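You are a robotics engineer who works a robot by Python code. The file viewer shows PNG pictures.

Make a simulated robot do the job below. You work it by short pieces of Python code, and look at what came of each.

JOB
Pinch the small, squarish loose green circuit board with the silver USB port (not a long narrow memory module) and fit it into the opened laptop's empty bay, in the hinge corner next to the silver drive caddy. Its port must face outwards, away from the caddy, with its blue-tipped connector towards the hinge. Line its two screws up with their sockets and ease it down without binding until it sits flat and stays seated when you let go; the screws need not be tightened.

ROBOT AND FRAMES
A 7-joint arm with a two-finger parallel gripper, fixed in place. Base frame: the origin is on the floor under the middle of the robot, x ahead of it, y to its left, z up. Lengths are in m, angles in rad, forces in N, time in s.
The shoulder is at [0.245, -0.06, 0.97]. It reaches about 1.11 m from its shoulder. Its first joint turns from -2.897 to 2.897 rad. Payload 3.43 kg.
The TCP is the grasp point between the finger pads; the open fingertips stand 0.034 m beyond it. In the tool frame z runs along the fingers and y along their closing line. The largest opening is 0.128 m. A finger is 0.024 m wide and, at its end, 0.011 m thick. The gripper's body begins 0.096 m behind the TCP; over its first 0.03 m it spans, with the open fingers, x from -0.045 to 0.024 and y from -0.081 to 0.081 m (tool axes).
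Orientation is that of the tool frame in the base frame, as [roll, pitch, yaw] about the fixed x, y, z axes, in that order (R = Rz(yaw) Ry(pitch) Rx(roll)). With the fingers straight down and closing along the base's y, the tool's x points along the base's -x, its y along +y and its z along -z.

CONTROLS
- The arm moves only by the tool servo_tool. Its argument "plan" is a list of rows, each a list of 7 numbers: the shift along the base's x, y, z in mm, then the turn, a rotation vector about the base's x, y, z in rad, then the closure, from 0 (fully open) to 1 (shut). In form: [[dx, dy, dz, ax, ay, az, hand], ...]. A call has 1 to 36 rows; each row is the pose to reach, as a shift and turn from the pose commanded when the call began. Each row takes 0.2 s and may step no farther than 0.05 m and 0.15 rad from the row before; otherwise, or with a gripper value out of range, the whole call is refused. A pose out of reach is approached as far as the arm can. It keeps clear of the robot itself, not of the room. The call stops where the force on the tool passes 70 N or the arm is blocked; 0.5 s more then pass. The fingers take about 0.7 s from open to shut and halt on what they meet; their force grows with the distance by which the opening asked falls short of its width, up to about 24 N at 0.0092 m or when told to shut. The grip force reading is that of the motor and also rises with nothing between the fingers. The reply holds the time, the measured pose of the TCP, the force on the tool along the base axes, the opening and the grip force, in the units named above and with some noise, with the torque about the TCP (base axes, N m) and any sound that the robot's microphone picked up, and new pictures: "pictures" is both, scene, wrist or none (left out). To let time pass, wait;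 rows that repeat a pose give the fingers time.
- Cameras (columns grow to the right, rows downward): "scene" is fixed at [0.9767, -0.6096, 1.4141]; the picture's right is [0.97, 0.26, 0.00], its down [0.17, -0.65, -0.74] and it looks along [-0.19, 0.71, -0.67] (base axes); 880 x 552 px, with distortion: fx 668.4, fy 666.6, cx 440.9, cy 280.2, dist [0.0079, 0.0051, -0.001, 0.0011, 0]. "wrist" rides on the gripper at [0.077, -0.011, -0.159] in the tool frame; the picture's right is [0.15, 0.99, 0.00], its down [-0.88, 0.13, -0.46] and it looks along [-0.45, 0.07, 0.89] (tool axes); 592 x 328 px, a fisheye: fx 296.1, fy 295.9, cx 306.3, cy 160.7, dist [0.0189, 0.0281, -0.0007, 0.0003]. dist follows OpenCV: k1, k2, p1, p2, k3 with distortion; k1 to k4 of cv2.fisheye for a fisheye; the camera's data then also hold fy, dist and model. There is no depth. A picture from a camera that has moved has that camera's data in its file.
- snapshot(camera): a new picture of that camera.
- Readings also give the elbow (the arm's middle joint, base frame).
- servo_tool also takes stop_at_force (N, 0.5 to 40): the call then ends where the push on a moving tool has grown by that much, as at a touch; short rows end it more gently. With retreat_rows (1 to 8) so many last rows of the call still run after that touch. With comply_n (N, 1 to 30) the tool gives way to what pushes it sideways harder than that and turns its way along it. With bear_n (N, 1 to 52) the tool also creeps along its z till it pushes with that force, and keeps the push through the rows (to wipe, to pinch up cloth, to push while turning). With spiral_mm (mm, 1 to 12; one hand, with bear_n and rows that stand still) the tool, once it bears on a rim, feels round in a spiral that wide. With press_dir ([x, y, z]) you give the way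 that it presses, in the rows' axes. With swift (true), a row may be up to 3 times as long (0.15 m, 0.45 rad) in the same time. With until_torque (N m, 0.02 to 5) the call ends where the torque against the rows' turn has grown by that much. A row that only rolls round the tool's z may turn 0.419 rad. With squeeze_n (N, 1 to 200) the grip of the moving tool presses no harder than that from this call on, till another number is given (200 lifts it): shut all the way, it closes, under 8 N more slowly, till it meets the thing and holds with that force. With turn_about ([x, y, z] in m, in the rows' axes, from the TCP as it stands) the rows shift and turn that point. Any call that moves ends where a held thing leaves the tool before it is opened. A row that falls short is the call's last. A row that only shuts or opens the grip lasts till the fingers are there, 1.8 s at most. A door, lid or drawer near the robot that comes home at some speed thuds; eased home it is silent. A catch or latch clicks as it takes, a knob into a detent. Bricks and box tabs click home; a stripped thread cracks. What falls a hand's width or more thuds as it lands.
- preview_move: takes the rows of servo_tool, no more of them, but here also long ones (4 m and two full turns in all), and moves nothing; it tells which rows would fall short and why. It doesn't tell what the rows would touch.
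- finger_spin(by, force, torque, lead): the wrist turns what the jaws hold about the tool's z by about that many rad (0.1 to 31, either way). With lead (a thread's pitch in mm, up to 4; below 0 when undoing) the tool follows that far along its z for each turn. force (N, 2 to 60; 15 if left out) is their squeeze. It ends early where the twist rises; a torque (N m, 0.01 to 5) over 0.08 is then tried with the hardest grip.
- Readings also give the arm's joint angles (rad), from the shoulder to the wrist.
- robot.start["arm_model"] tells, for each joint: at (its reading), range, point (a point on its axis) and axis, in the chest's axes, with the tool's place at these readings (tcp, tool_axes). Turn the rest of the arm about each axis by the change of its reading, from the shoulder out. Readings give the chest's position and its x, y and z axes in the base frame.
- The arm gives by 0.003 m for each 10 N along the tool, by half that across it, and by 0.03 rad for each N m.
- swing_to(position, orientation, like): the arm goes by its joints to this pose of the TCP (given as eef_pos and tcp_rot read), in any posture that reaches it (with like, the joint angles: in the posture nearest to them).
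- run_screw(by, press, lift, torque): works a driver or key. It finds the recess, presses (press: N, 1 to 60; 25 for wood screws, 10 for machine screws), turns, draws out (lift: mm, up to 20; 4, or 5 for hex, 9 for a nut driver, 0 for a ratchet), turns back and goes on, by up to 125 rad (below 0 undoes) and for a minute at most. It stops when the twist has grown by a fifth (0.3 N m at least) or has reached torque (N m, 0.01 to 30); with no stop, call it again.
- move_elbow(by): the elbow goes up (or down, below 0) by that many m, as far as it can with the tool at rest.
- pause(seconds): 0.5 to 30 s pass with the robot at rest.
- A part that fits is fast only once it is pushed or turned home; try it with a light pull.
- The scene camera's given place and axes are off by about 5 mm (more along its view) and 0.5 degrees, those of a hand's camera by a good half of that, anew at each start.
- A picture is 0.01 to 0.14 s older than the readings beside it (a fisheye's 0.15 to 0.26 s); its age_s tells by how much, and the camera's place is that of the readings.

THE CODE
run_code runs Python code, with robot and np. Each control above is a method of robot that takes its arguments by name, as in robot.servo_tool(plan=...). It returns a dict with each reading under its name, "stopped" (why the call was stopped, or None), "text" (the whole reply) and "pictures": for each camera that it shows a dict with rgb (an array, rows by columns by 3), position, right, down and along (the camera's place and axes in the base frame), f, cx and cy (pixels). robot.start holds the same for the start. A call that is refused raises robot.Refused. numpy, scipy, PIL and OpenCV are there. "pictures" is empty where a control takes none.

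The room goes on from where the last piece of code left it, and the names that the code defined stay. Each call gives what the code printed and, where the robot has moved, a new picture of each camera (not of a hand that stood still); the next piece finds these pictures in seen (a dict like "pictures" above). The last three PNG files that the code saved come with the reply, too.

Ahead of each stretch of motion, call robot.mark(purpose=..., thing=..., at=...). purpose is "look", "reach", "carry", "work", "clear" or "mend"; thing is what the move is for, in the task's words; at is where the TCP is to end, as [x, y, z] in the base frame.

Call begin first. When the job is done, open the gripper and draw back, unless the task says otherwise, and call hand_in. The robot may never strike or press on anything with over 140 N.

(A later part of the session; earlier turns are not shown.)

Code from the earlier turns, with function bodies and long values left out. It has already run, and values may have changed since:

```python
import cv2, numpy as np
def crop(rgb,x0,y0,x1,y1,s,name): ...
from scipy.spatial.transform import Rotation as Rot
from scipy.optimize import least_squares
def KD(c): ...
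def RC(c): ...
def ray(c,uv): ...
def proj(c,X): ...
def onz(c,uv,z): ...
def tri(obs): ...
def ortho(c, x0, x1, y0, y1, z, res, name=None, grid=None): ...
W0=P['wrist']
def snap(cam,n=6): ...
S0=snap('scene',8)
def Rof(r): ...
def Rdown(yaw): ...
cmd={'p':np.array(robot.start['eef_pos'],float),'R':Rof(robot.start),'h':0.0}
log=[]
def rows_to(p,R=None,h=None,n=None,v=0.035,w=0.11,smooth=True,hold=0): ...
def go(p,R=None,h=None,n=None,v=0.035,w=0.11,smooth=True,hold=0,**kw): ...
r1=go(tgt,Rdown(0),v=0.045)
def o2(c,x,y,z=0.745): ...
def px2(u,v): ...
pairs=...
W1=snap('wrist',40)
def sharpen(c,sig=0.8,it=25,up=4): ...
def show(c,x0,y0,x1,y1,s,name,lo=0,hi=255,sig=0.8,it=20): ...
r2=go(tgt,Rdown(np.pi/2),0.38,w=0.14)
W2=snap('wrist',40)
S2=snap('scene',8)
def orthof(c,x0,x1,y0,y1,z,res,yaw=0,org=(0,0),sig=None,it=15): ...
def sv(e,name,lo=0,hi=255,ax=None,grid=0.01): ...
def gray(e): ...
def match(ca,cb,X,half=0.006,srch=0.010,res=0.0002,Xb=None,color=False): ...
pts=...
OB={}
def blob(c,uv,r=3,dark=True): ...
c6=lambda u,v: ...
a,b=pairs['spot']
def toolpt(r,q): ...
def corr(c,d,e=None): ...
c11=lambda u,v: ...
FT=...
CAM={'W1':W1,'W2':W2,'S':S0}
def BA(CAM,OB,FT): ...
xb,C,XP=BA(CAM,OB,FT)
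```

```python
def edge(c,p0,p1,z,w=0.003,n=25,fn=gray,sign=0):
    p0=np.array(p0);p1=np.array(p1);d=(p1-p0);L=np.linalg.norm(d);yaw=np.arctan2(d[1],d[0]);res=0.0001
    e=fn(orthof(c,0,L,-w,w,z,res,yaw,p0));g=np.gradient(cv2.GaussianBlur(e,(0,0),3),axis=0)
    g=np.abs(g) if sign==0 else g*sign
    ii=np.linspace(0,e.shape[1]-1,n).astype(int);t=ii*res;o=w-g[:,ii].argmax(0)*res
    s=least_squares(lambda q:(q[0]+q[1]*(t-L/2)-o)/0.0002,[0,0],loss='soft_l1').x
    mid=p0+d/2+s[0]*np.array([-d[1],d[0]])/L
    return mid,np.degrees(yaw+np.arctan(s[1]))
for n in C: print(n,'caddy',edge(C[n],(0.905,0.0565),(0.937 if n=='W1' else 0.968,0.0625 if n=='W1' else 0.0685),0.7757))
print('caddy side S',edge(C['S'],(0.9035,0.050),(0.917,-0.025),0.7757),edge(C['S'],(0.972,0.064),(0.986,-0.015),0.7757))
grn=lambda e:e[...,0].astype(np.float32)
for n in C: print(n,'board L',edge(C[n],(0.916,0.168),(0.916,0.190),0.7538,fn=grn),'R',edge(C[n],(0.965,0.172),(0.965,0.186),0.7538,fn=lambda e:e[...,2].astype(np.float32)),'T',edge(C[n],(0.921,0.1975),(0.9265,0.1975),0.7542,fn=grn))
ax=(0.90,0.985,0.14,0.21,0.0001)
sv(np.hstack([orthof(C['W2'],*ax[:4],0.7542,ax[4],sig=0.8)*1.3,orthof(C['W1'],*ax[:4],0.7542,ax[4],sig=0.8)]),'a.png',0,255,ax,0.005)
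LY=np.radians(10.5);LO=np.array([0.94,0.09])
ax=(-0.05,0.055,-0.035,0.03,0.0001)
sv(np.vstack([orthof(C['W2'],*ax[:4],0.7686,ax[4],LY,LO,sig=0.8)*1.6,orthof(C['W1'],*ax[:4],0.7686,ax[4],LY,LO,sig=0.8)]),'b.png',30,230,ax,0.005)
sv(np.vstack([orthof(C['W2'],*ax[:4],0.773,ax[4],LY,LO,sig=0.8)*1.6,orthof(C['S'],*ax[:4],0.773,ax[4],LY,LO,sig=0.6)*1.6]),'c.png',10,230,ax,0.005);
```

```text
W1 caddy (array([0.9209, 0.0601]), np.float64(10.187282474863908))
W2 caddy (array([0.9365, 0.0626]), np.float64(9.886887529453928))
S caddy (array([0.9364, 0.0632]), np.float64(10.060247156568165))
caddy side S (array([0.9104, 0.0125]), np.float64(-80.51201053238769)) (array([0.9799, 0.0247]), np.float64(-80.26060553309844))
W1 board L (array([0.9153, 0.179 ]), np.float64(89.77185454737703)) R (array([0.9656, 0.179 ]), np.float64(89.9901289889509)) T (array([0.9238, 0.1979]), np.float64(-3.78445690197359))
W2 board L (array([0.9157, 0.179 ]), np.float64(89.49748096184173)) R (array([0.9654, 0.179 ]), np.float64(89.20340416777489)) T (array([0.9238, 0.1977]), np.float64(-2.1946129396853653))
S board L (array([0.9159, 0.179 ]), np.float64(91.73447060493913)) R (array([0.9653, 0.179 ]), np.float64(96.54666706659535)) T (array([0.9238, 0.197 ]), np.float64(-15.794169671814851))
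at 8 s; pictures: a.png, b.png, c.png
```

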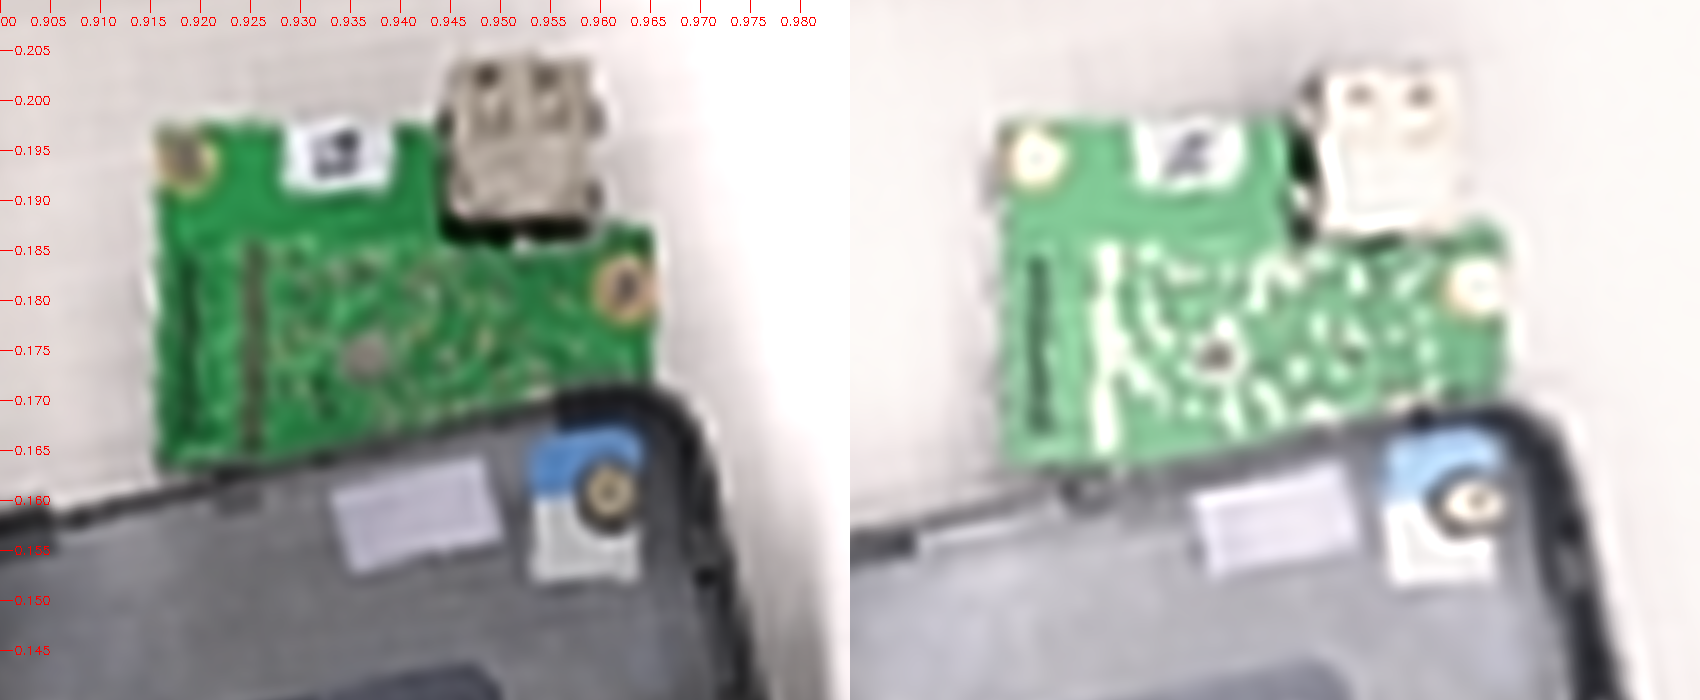

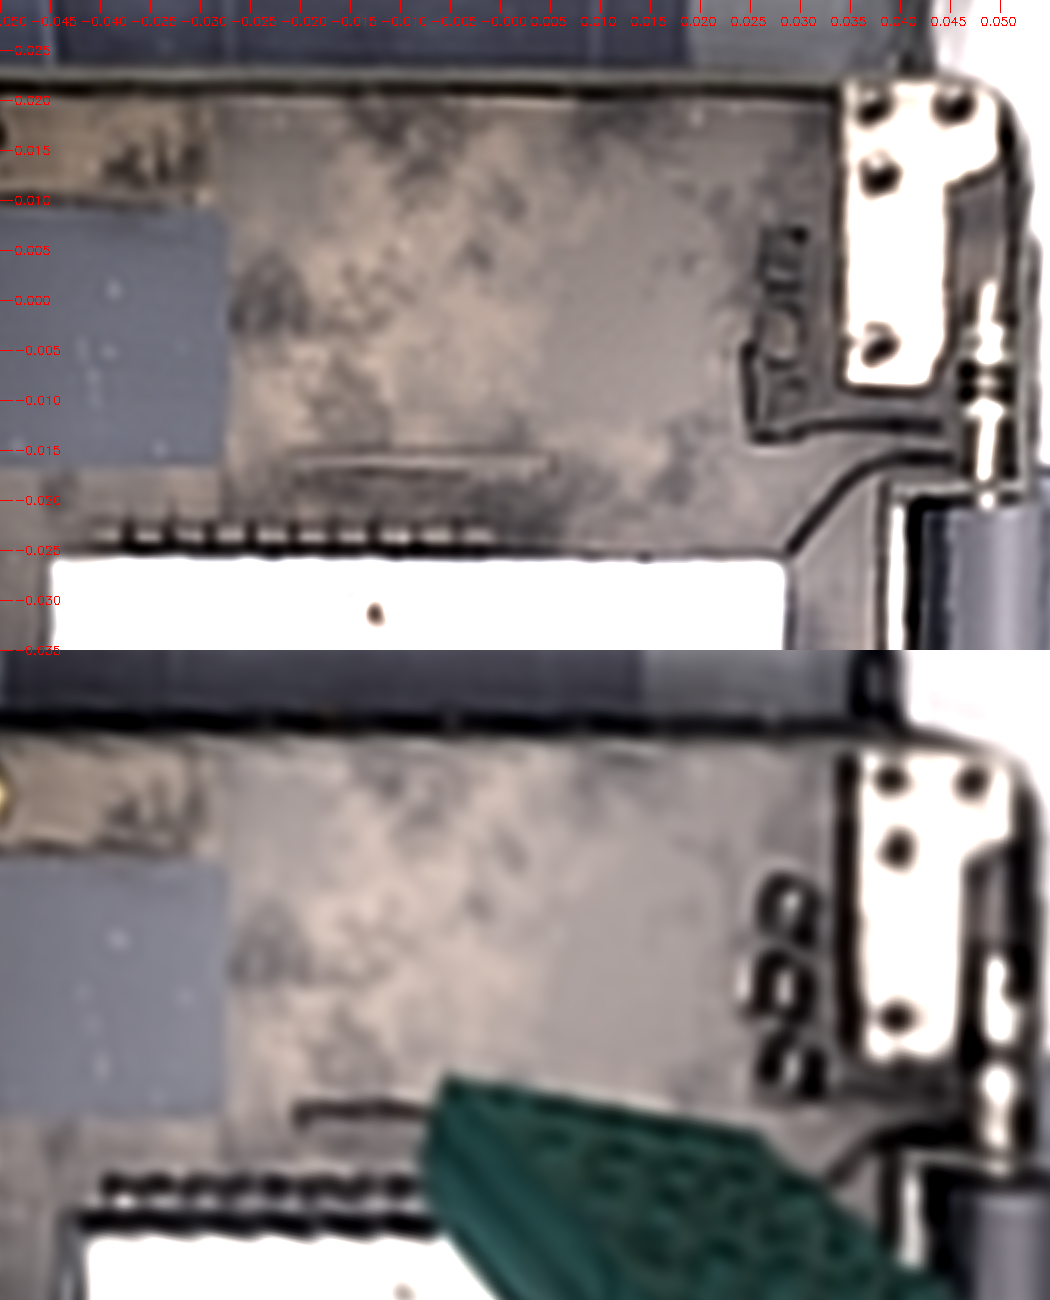

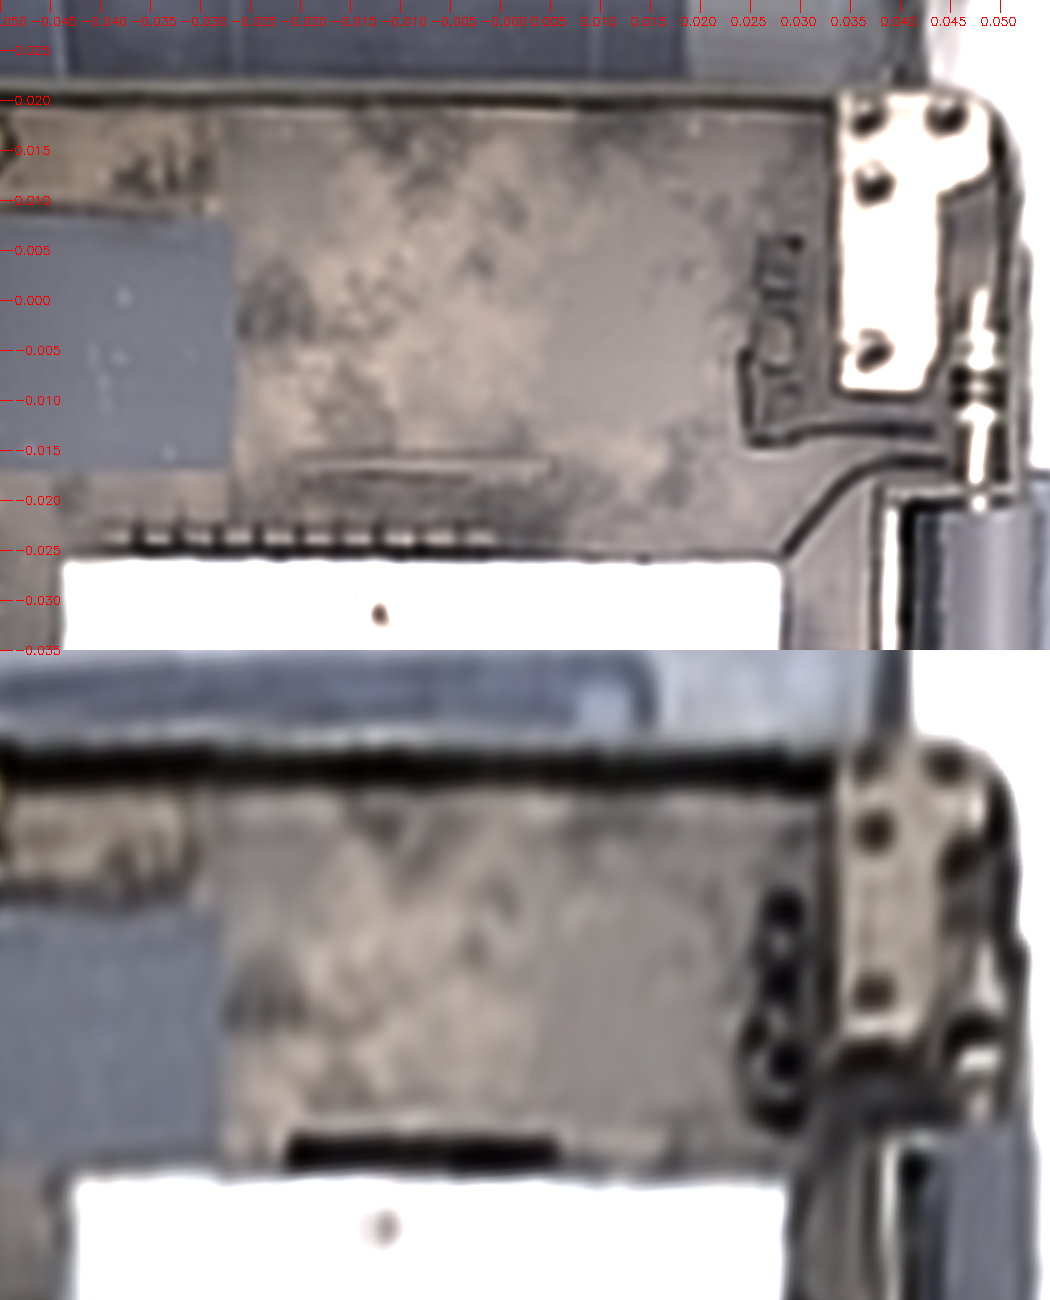

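```python
def path(wps,Rs=None,hs=None,n=10,**kw):
    # smooth Bezier through control points, turn and grip change on the way
    from math import comb
    Pc=np.array([cmd['p']]+[np.array(w,float) for w in wps]);m=len(Pc)-1
    R=cmd['R'] if Rs is None else Rs;h=cmd['h'] if hs is None else hs
    rv=(R*cmd['R'].inv()).as_rotvec();rows=[]
    for i in range(1,n+1):
        t=i/n;s=t*t*(3-2*t)
        p=sum(comb(m,k)*s**k*(1-s)**(m-k)*Pc[k] for k in range(m+1))
        rows.append([float(x) for x in(*((p-cmd['p'])*1000),*(rv*s),cmd['h']+(h-cmd['h'])*s)])
    r=robot.servo_tool(plan=rows,**kw)
    cmd.update(p=np.array(r['eef_pos'],float) if r['stopped'] else Pc[-1],R=R,h=h);log.append(r);print(r['text']);return r
hop=lambda w:1-w/0.1285
tgt=[0.9412,0.1845,0.797]
robot.mark(purpose='reach',thing='small green circuit board with the USB port',at=tgt)
r3=path([[0.942,0.1845,0.82],tgt],Rdown(np.radians(89.6)),hop(0.064),n=7)
W3=snap('wrist',24);W3['r']=r3
C['W3']=corr(W3,xb[:6])
print(Rof(r3).inv().apply(W3['position']-np.array(r3['eef_pos'])))
for k in('label','rib','usb','covlab'):
    Y,q=match(C['W2'],C['W3'],XP[k],0.006,0.005);print(k,(Y-XP[k])*1000,q)
ax=(0.885,0.995,0.14,0.23,0.0001)
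sv(orthof(C['W3'],*ax[:4],0.7542,ax[4],sig=0.8),'a.png',0,230,ax,0.01);
```

```text
time: 9.6
eef_pos: [0.939, 0.1846, 0.7986]
tcp_rot: [3.138, 0.004, -1.58]
force: [0.0, 0.7, 0.1]
torque: [-0.01, 0.0, 0.0]
opening: 0.0639
grasp_force: 0.1
joint angles: [-0.538, 0.885, -0.482, 1.278, -0.641, 0.927, -0.801]
elbow: [0.5789, 0.1127, 1.2319]
joints allow a turn about the tool's z of: [5.061, -2.618]
chest position: [0.2578, 0.0, 0.9661]
chest axes: [[0.9999, 0.0, -0.0138], [0.0, 1.0, 0.0], [0.0138, 0.0, 0.9999]]
[ 0.078  -0.0115 -0.158 ]
label [-0.3942  0.5198  0.    ] 0.9263267
rib [-0.4152  0.7769  0.    ] 0.98216224
usb [-0.1888  0.7757  0.    ] 0.9439092
covlab [-0.9522  0.6058  0.    ] 0.97602516
at 10 s; pictures: scene, wrist, a.png
```

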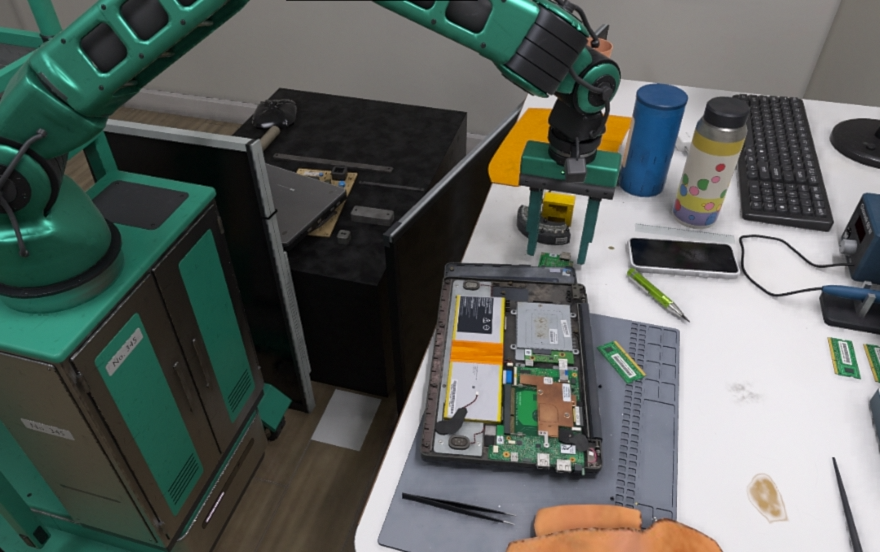

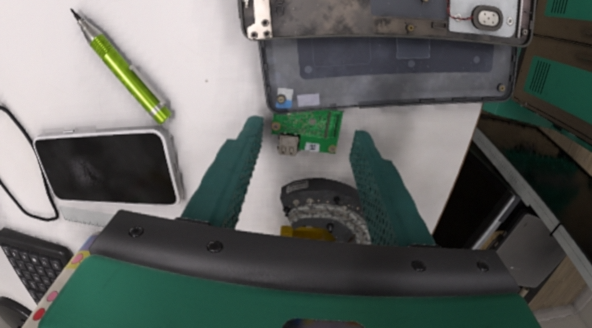

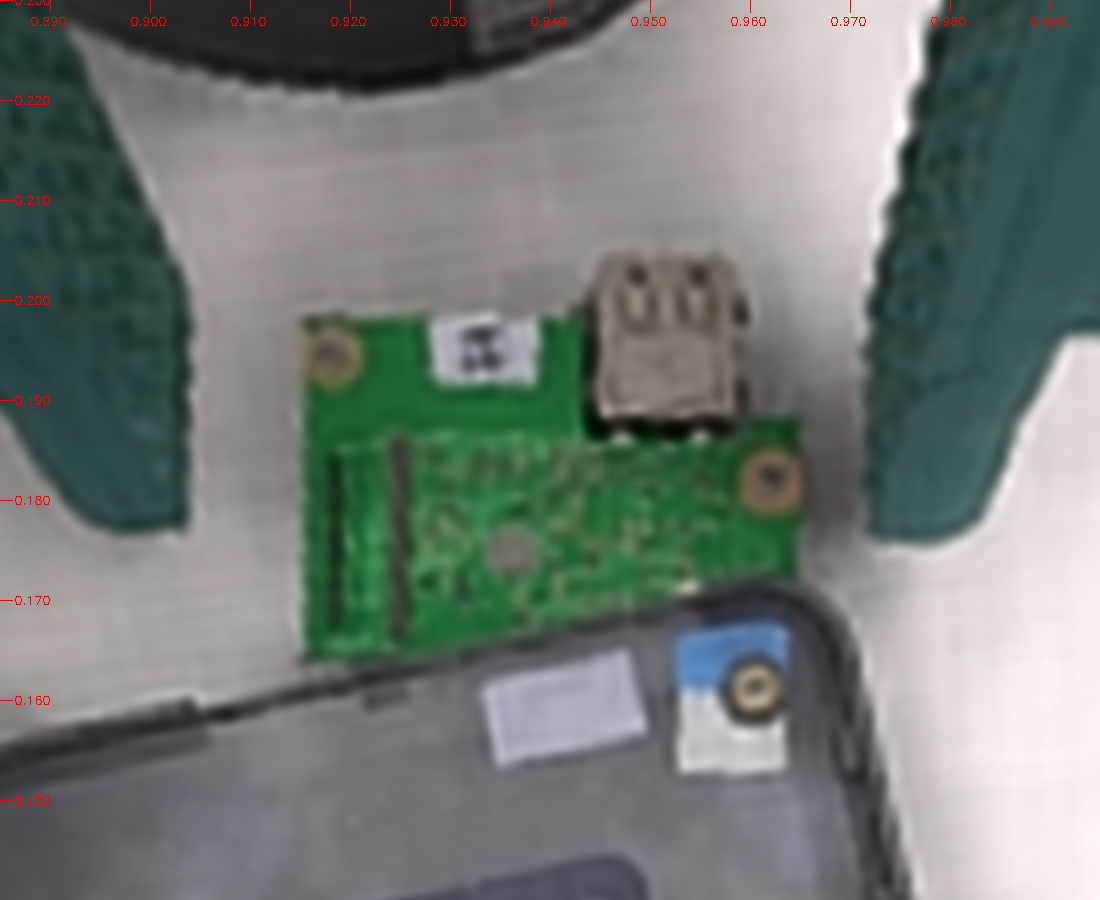

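```python
def rel(rows,**kw):
    rows=[[float(x) for x in q] for q in rows]
    r=robot.servo_tool(plan=rows,**kw);q=rows[-1]
    if r['stopped']: cmd.update(p=np.array(r['eef_pos'],float),h=q[6])
    else: cmd.update(p=cmd['p']+np.array(q[:3])/1000,R=Rot.from_rotvec(q[3:6])*cmd['R'],h=q[6])
    log.append(r);print('\n'.join(l for l in r['text'].split('\n') if not l.startswith(('chest','elbow','joint'))));return r
h=cmd['h']
robot.mark(purpose='reach',thing='small green circuit board with the USB port',at=[0.9402,0.184,0.784])
zs=[-2,-5,-8,-10,-11.5,-12.5,-13.2,-13.9,-14.6,-15.3,-16]
r4=rel([[1.2*min(1,-z/8),-0.5*min(1,-z/8),z,0,0,0,h] for z in zs],stop_at_force=2.0)
W4=snap('wrist',12);W4['r']=r4;C['W4']=corr(W4,xb[:6])
def tcp_of(c):
    Rt=RC(c)@np.linalg.inv(Rcam);return np.array(c['position'])-Rt@pcam,Rot.from_matrix(Rt)
ws=[(W0,robot.start),(W2,r2),(W3,r3),(W4,r4)]
pcam=np.mean([Rof(r).inv().apply(c['position']-np.array(r['eef_pos'])) for c,r in ws],0)
Rcam=Rot.from_matrix([Rof(r).inv().as_matrix()@RC(c) for c,r in ws]).mean().as_matrix()
print(pcam,tcp_of(W4)[0],tcp_of(W4)[1].as_euler('xyz'))
for k in('label','rib','usb','covlab'):
    Y,q=match(C['W2'],C['W4'],XP[k],0.006,0.005);print(k,(Y-XP[k])*1000,q)
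sv(orthof(C['W4'],*ax[:4],0.7542,ax[4],sig=0.8),'a.png',0,230,ax,0.01);
```

```text
time: 11.9
eef_pos: [0.9411, 0.1833, 0.7842]
tcp_rot: [3.139, 0.004, -1.58]
force: [-0.2, 0.3, 0.9]
torque: [0.04, -0.03, 0.03]
opening: 0.0639
grasp_force: 0.1
stopped in row 9: the force on the tool changed by as much as was asked; the commanded pose now lies on the row's line, as far along as the tool got
[ 0.0777 -0.0112 -0.1581] [0.9414 0.1837 0.7842] [ 3.1396  0.0025 -1.5805]
label [0.1034 0.5309 0.    ] 0.9357384
rib [0.0049 0.8059 0.    ] 0.9851584
usb [0.3694 0.6937 0.    ] 0.9403227
covlab [-0.1414  0.805   0.    ] 0.98044807
at 12 s; pictures: scene, wrist, a.png
```

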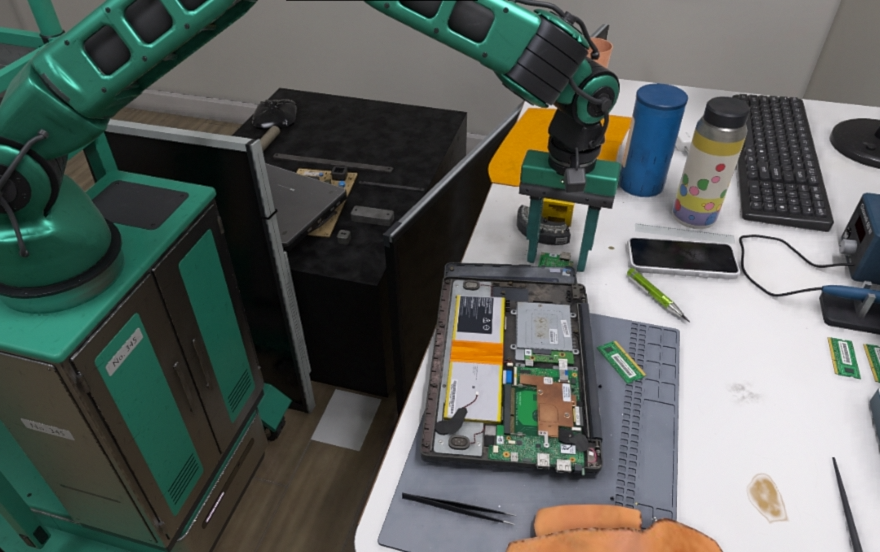

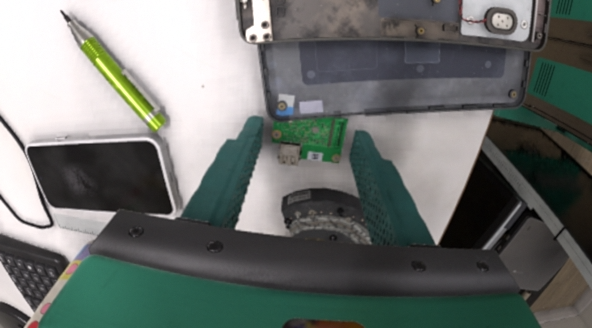

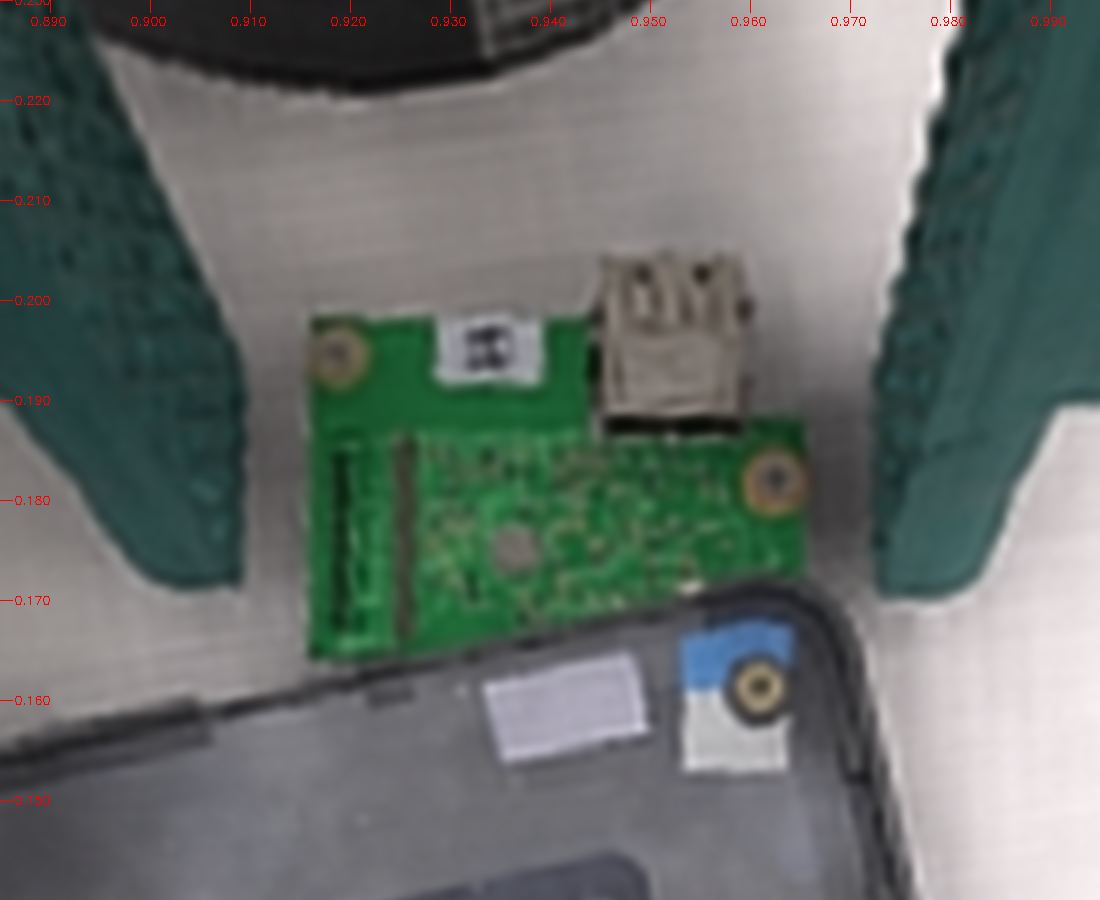

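```python
h=cmd['h']
robot.mark(purpose='reach',thing='small green circuit board with the USB port',at=[0.941,0.184,0.7859])
r5=rel([[-0.1,0.6,1.7,0,0,0,h],[-0.1,0.6,1.7,0,0,0,1.0],[-0.1,0.6,1.7,0,0,0,1.0]],squeeze_n=16)
def look(name,r,n=12):
    c=snap('wrist',n);c['r']=r;c['tcp'],c['R']=tcp_of(c);C[name]=corr(c,xb[:6]);print(name,c['tcp'],c['R'].as_euler('xyz'));return C[name]
look('W5',r5)
for k in('label','rib','usb','covlab'):
    Y,q=match(C['W2'],C['W5'],XP[k],0.006,0.005);print(k,(Y-XP[k])*1000,q)
sv(orthof(C['W5'],*ax[:4],0.7542,ax[4],sig=0.8),'a.png',0,230,ax,0.01);
```

```text
time: 13.5
eef_pos: [0.9419, 0.1846, 0.7848]
tcp_rot: [3.135, 0.004, -1.577]
force: [-0.4, -0.7, 0.7]
mean force: [-0.21, -0.52, -0.05]
torque: [0.02, 0.03, 0.0]
opening: 0.0498
grasp_force: 14.4
W5 [0.941  0.1853 0.7859] [ 3.1359  0.005  -1.5783]
label [-0.2407  1.4492  0.    ] 0.9532534
rib [-0.7164  1.4844  0.    ] 0.97188926
usb [-0.015   1.5809  0.    ] 0.89518064
covlab [-1.3985  1.6225  0.    ] 0.98656684
at 14 s; pictures: scene, wrist, a.png
```

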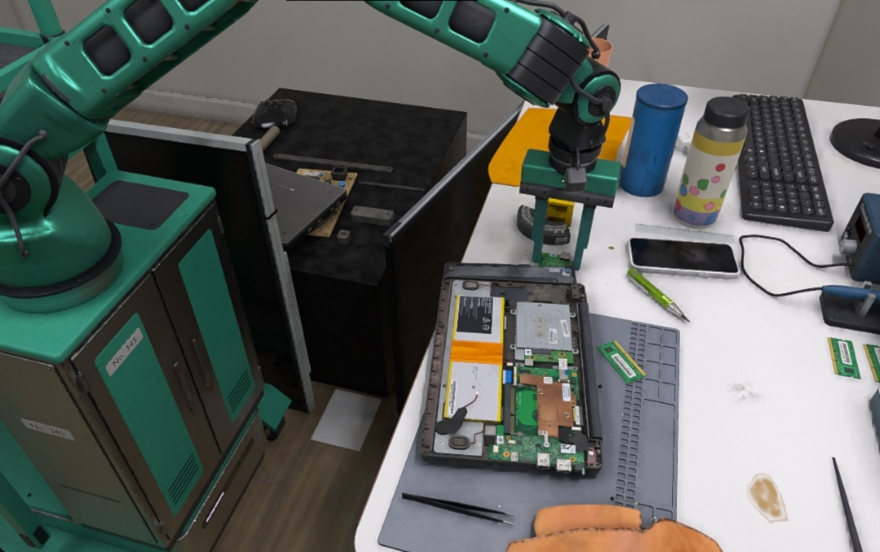

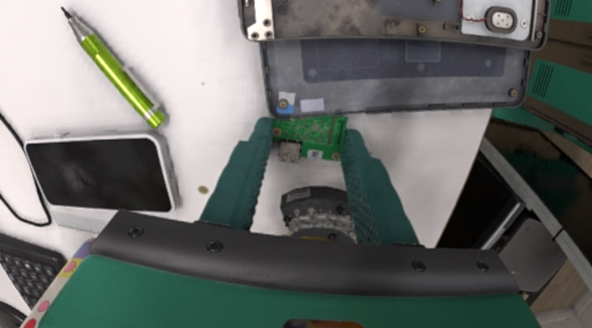

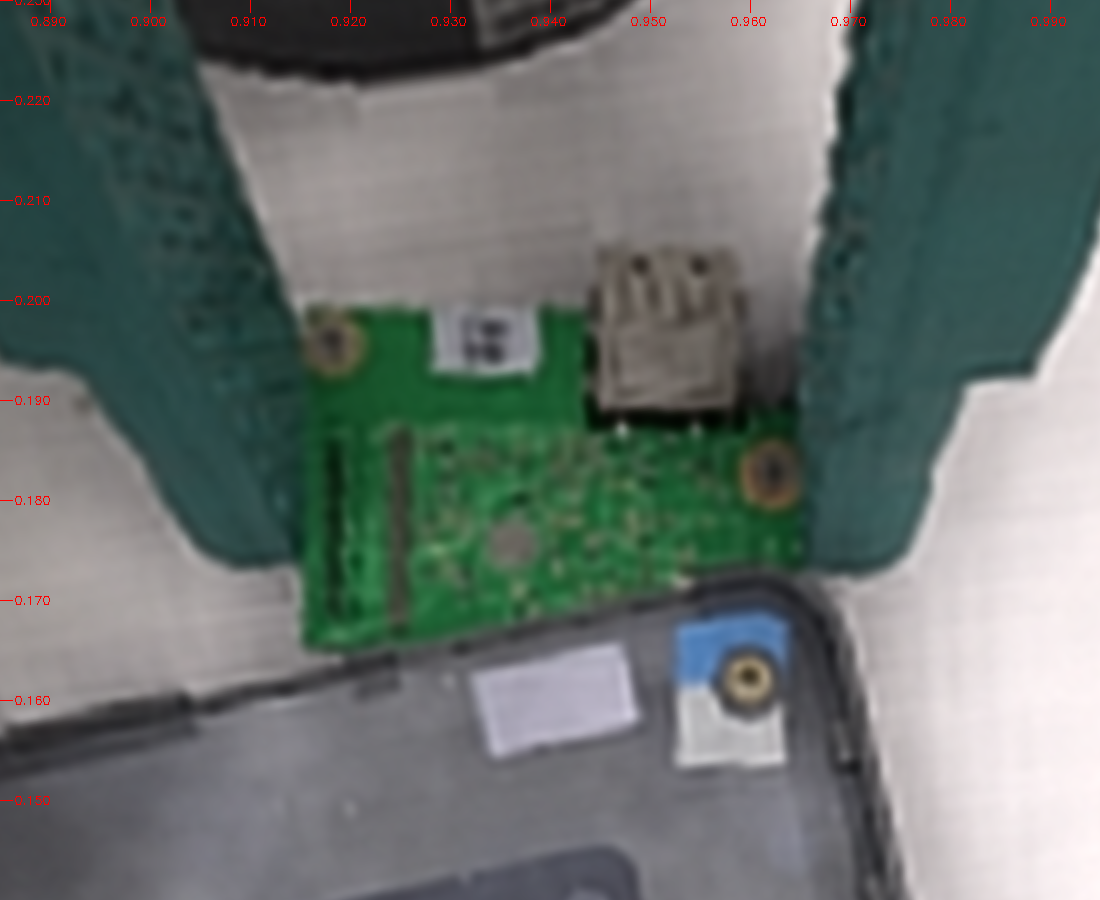

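```python
robot.mark(purpose='carry',thing='small green circuit board with the USB port',at=[0.947,0.2015,0.806])
pp=[(0.8,2,0.4),(2.2,6,0.6),(3.8,10.5,0.7),(5.2,14.5,0.8),(6,17,1.5),(6,17.7,4),(6,17.7,8.5),(6,17.7,13),(6,17.7,17.5),(6,17.2,21)]
r6=rel([[*p,0,0,0,1] for p in pp],stop_at_force=3.0)
look('W6',r6,24);S6=snap('scene',10)
ax=(0.89,1.0,0.14,0.235,0.0001)
sv(orthof(C['W6'],*ax[:4],C['W6']['tcp'][2]-0.0317,ax[4],sig=0.8),'a.png',0,230,ax,0.01);
show(S6,520,220,600,285,13,'b.png',0,255,0.6)
```

```text
time: 16.0
eef_pos: [0.9466, 0.2018, 0.8067]
tcp_rot: [3.137, 0.003, -1.581]
force: [0.0, 0.2, -0.4]
torque: [0.01, -0.01, 0.0]
opening: 0.0498
grasp_force: 14.4
W6 [0.9465 0.2026 0.8066] [ 3.1367  0.0036 -1.5774]
at 16 s; pictures: scene, wrist, a.png, b.png
```

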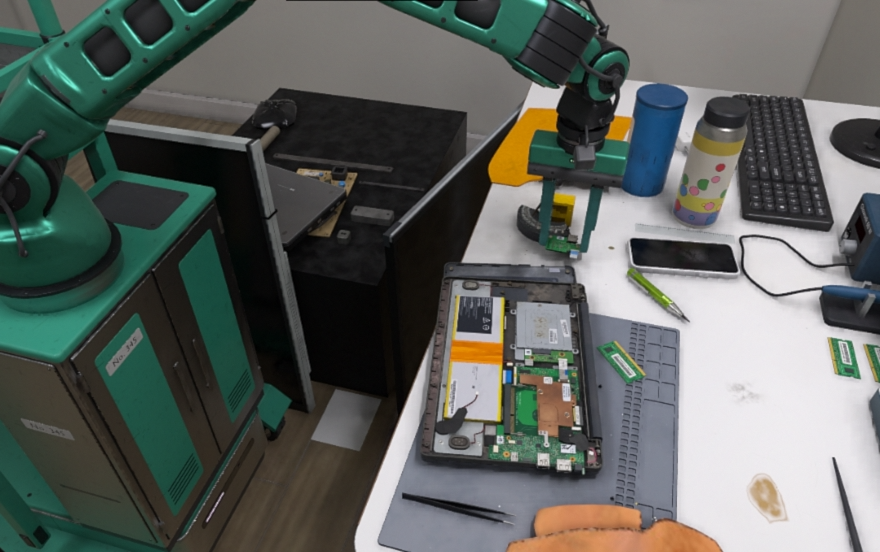

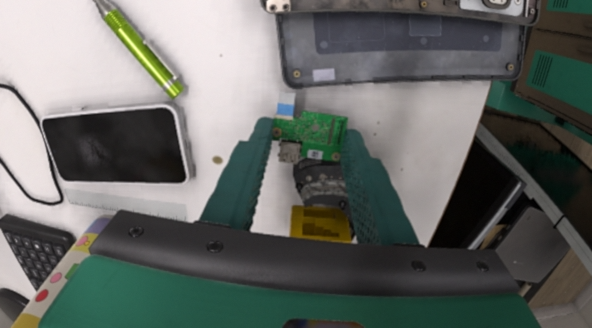

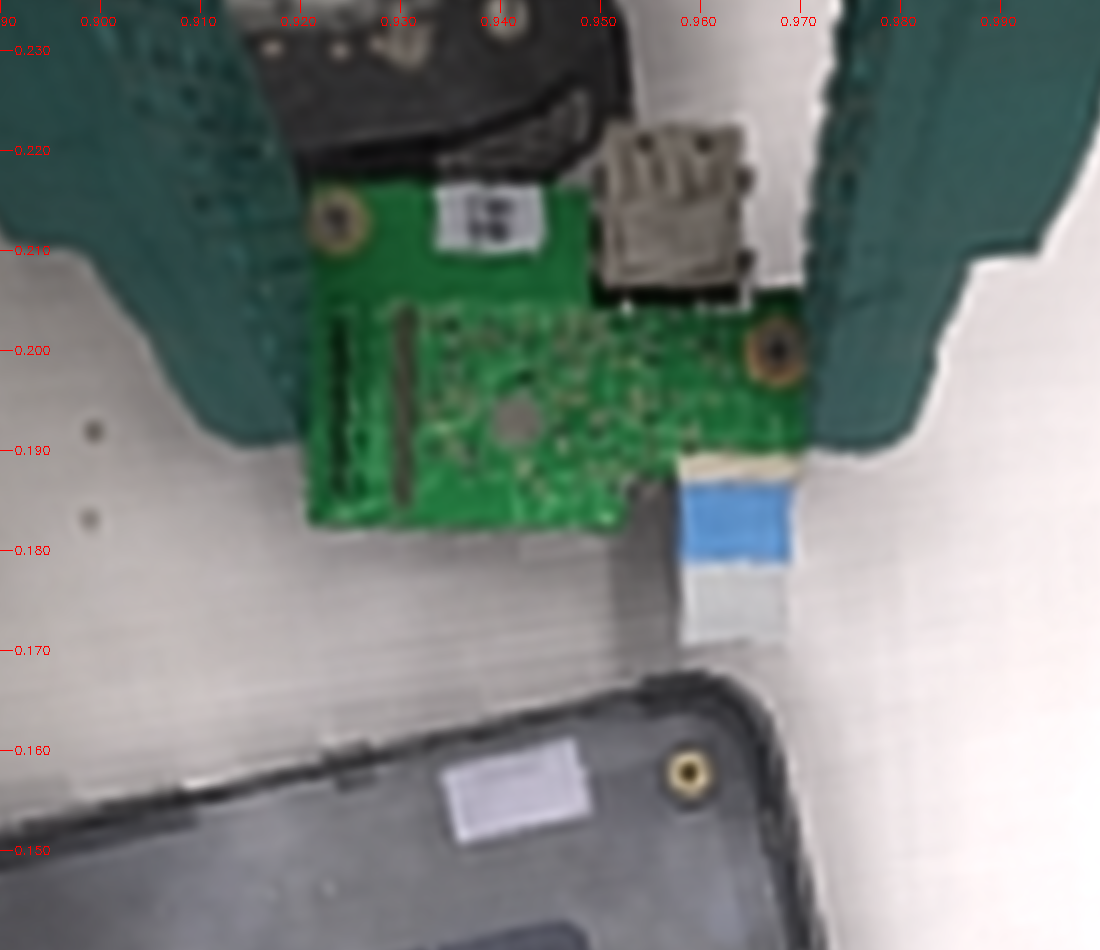

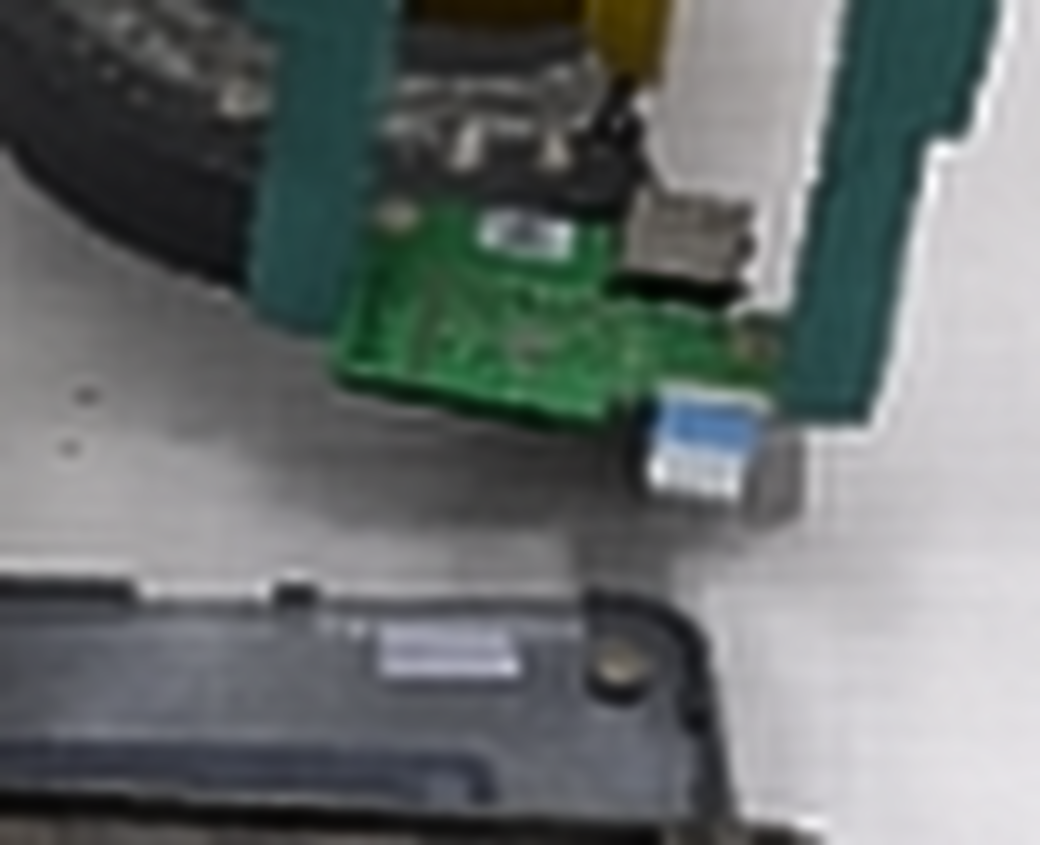

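```python
tgt=[0.9388,0.0945,0.8145]
robot.mark(purpose='carry',thing='small green circuit board with the USB port',at=tgt)
r7=path([[0.945,0.185,0.828],[0.939,0.097,0.830],tgt],Rdown(np.radians(99.95)),n=11)
look('W7',r7,24);S7=snap('scene',10);C['S7']=corr(S7,xb[6:12])
# landmarks on the laptop for locating the camera
LM={}
for k in('hinge1','hinge2','floor3','cadhole','bat','covlab'):LM[k]=(XP[k],pts[k][3])
for k,(X,hf) in LM.items():
    Y,q=match(C['W2'],C['W7'],X,hf,0.004);print(k,None if Y is None else (Y-X)*1000,q)
ax=(-0.06,0.06,-0.04,0.035,0.0001)
sv(orthof(C['W7'],*ax[:4],C['W7']['tcp'][2]-0.0317,ax[4],LY,LO,sig=0.8),'a.png',0,230,ax,0.01);
show(S7,500,250,600,320,11,'b.png',0,255,0.6)
```

```text
time: 18.6
eef_pos: [0.9381, 0.0957, 0.814]
tcp_rot: [3.136, 0.003, -1.4]
force: [-0.2, 0.2, 0.3]
torque: [-0.02, 0.0, 0.02]
opening: 0.0498
grasp_force: 14.2
joint angles: [-0.487, 0.841, -0.599, 1.363, -0.731, 0.885, -1.072]
elbow: [0.5747, 0.0912, 1.2474]
joints allow a turn about the tool's z of: [5.411, -2.269]
chest position: [0.2578, 0.0, 0.9661]
chest axes: [[0.9999, 0.0, -0.0138], [0.0, 1.0, 0.0], [0.0138, 0.0, 0.9999]]
W7 [0.9401 0.095  0.8142] [ 3.1375  0.0053 -1.3985]
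hinge1 [-3.0048  0.2556  0.    ] 0.7891752
hinge2 [ 0.3793 -1.5785  0.    ] 0.9306464
floor3 [-2.167  -1.3537  0.    ] 0.15739375
cadhole [ 1.0759 -1.6186  0.    ] 0.9076179
bat [ 1.9994 -1.8926  0.    ] 0.9183571
covlab [ 0.4888 -2.4126  0.    ] 0.8969219
at 19 s; pictures: scene, wrist, a.png, b.png
```

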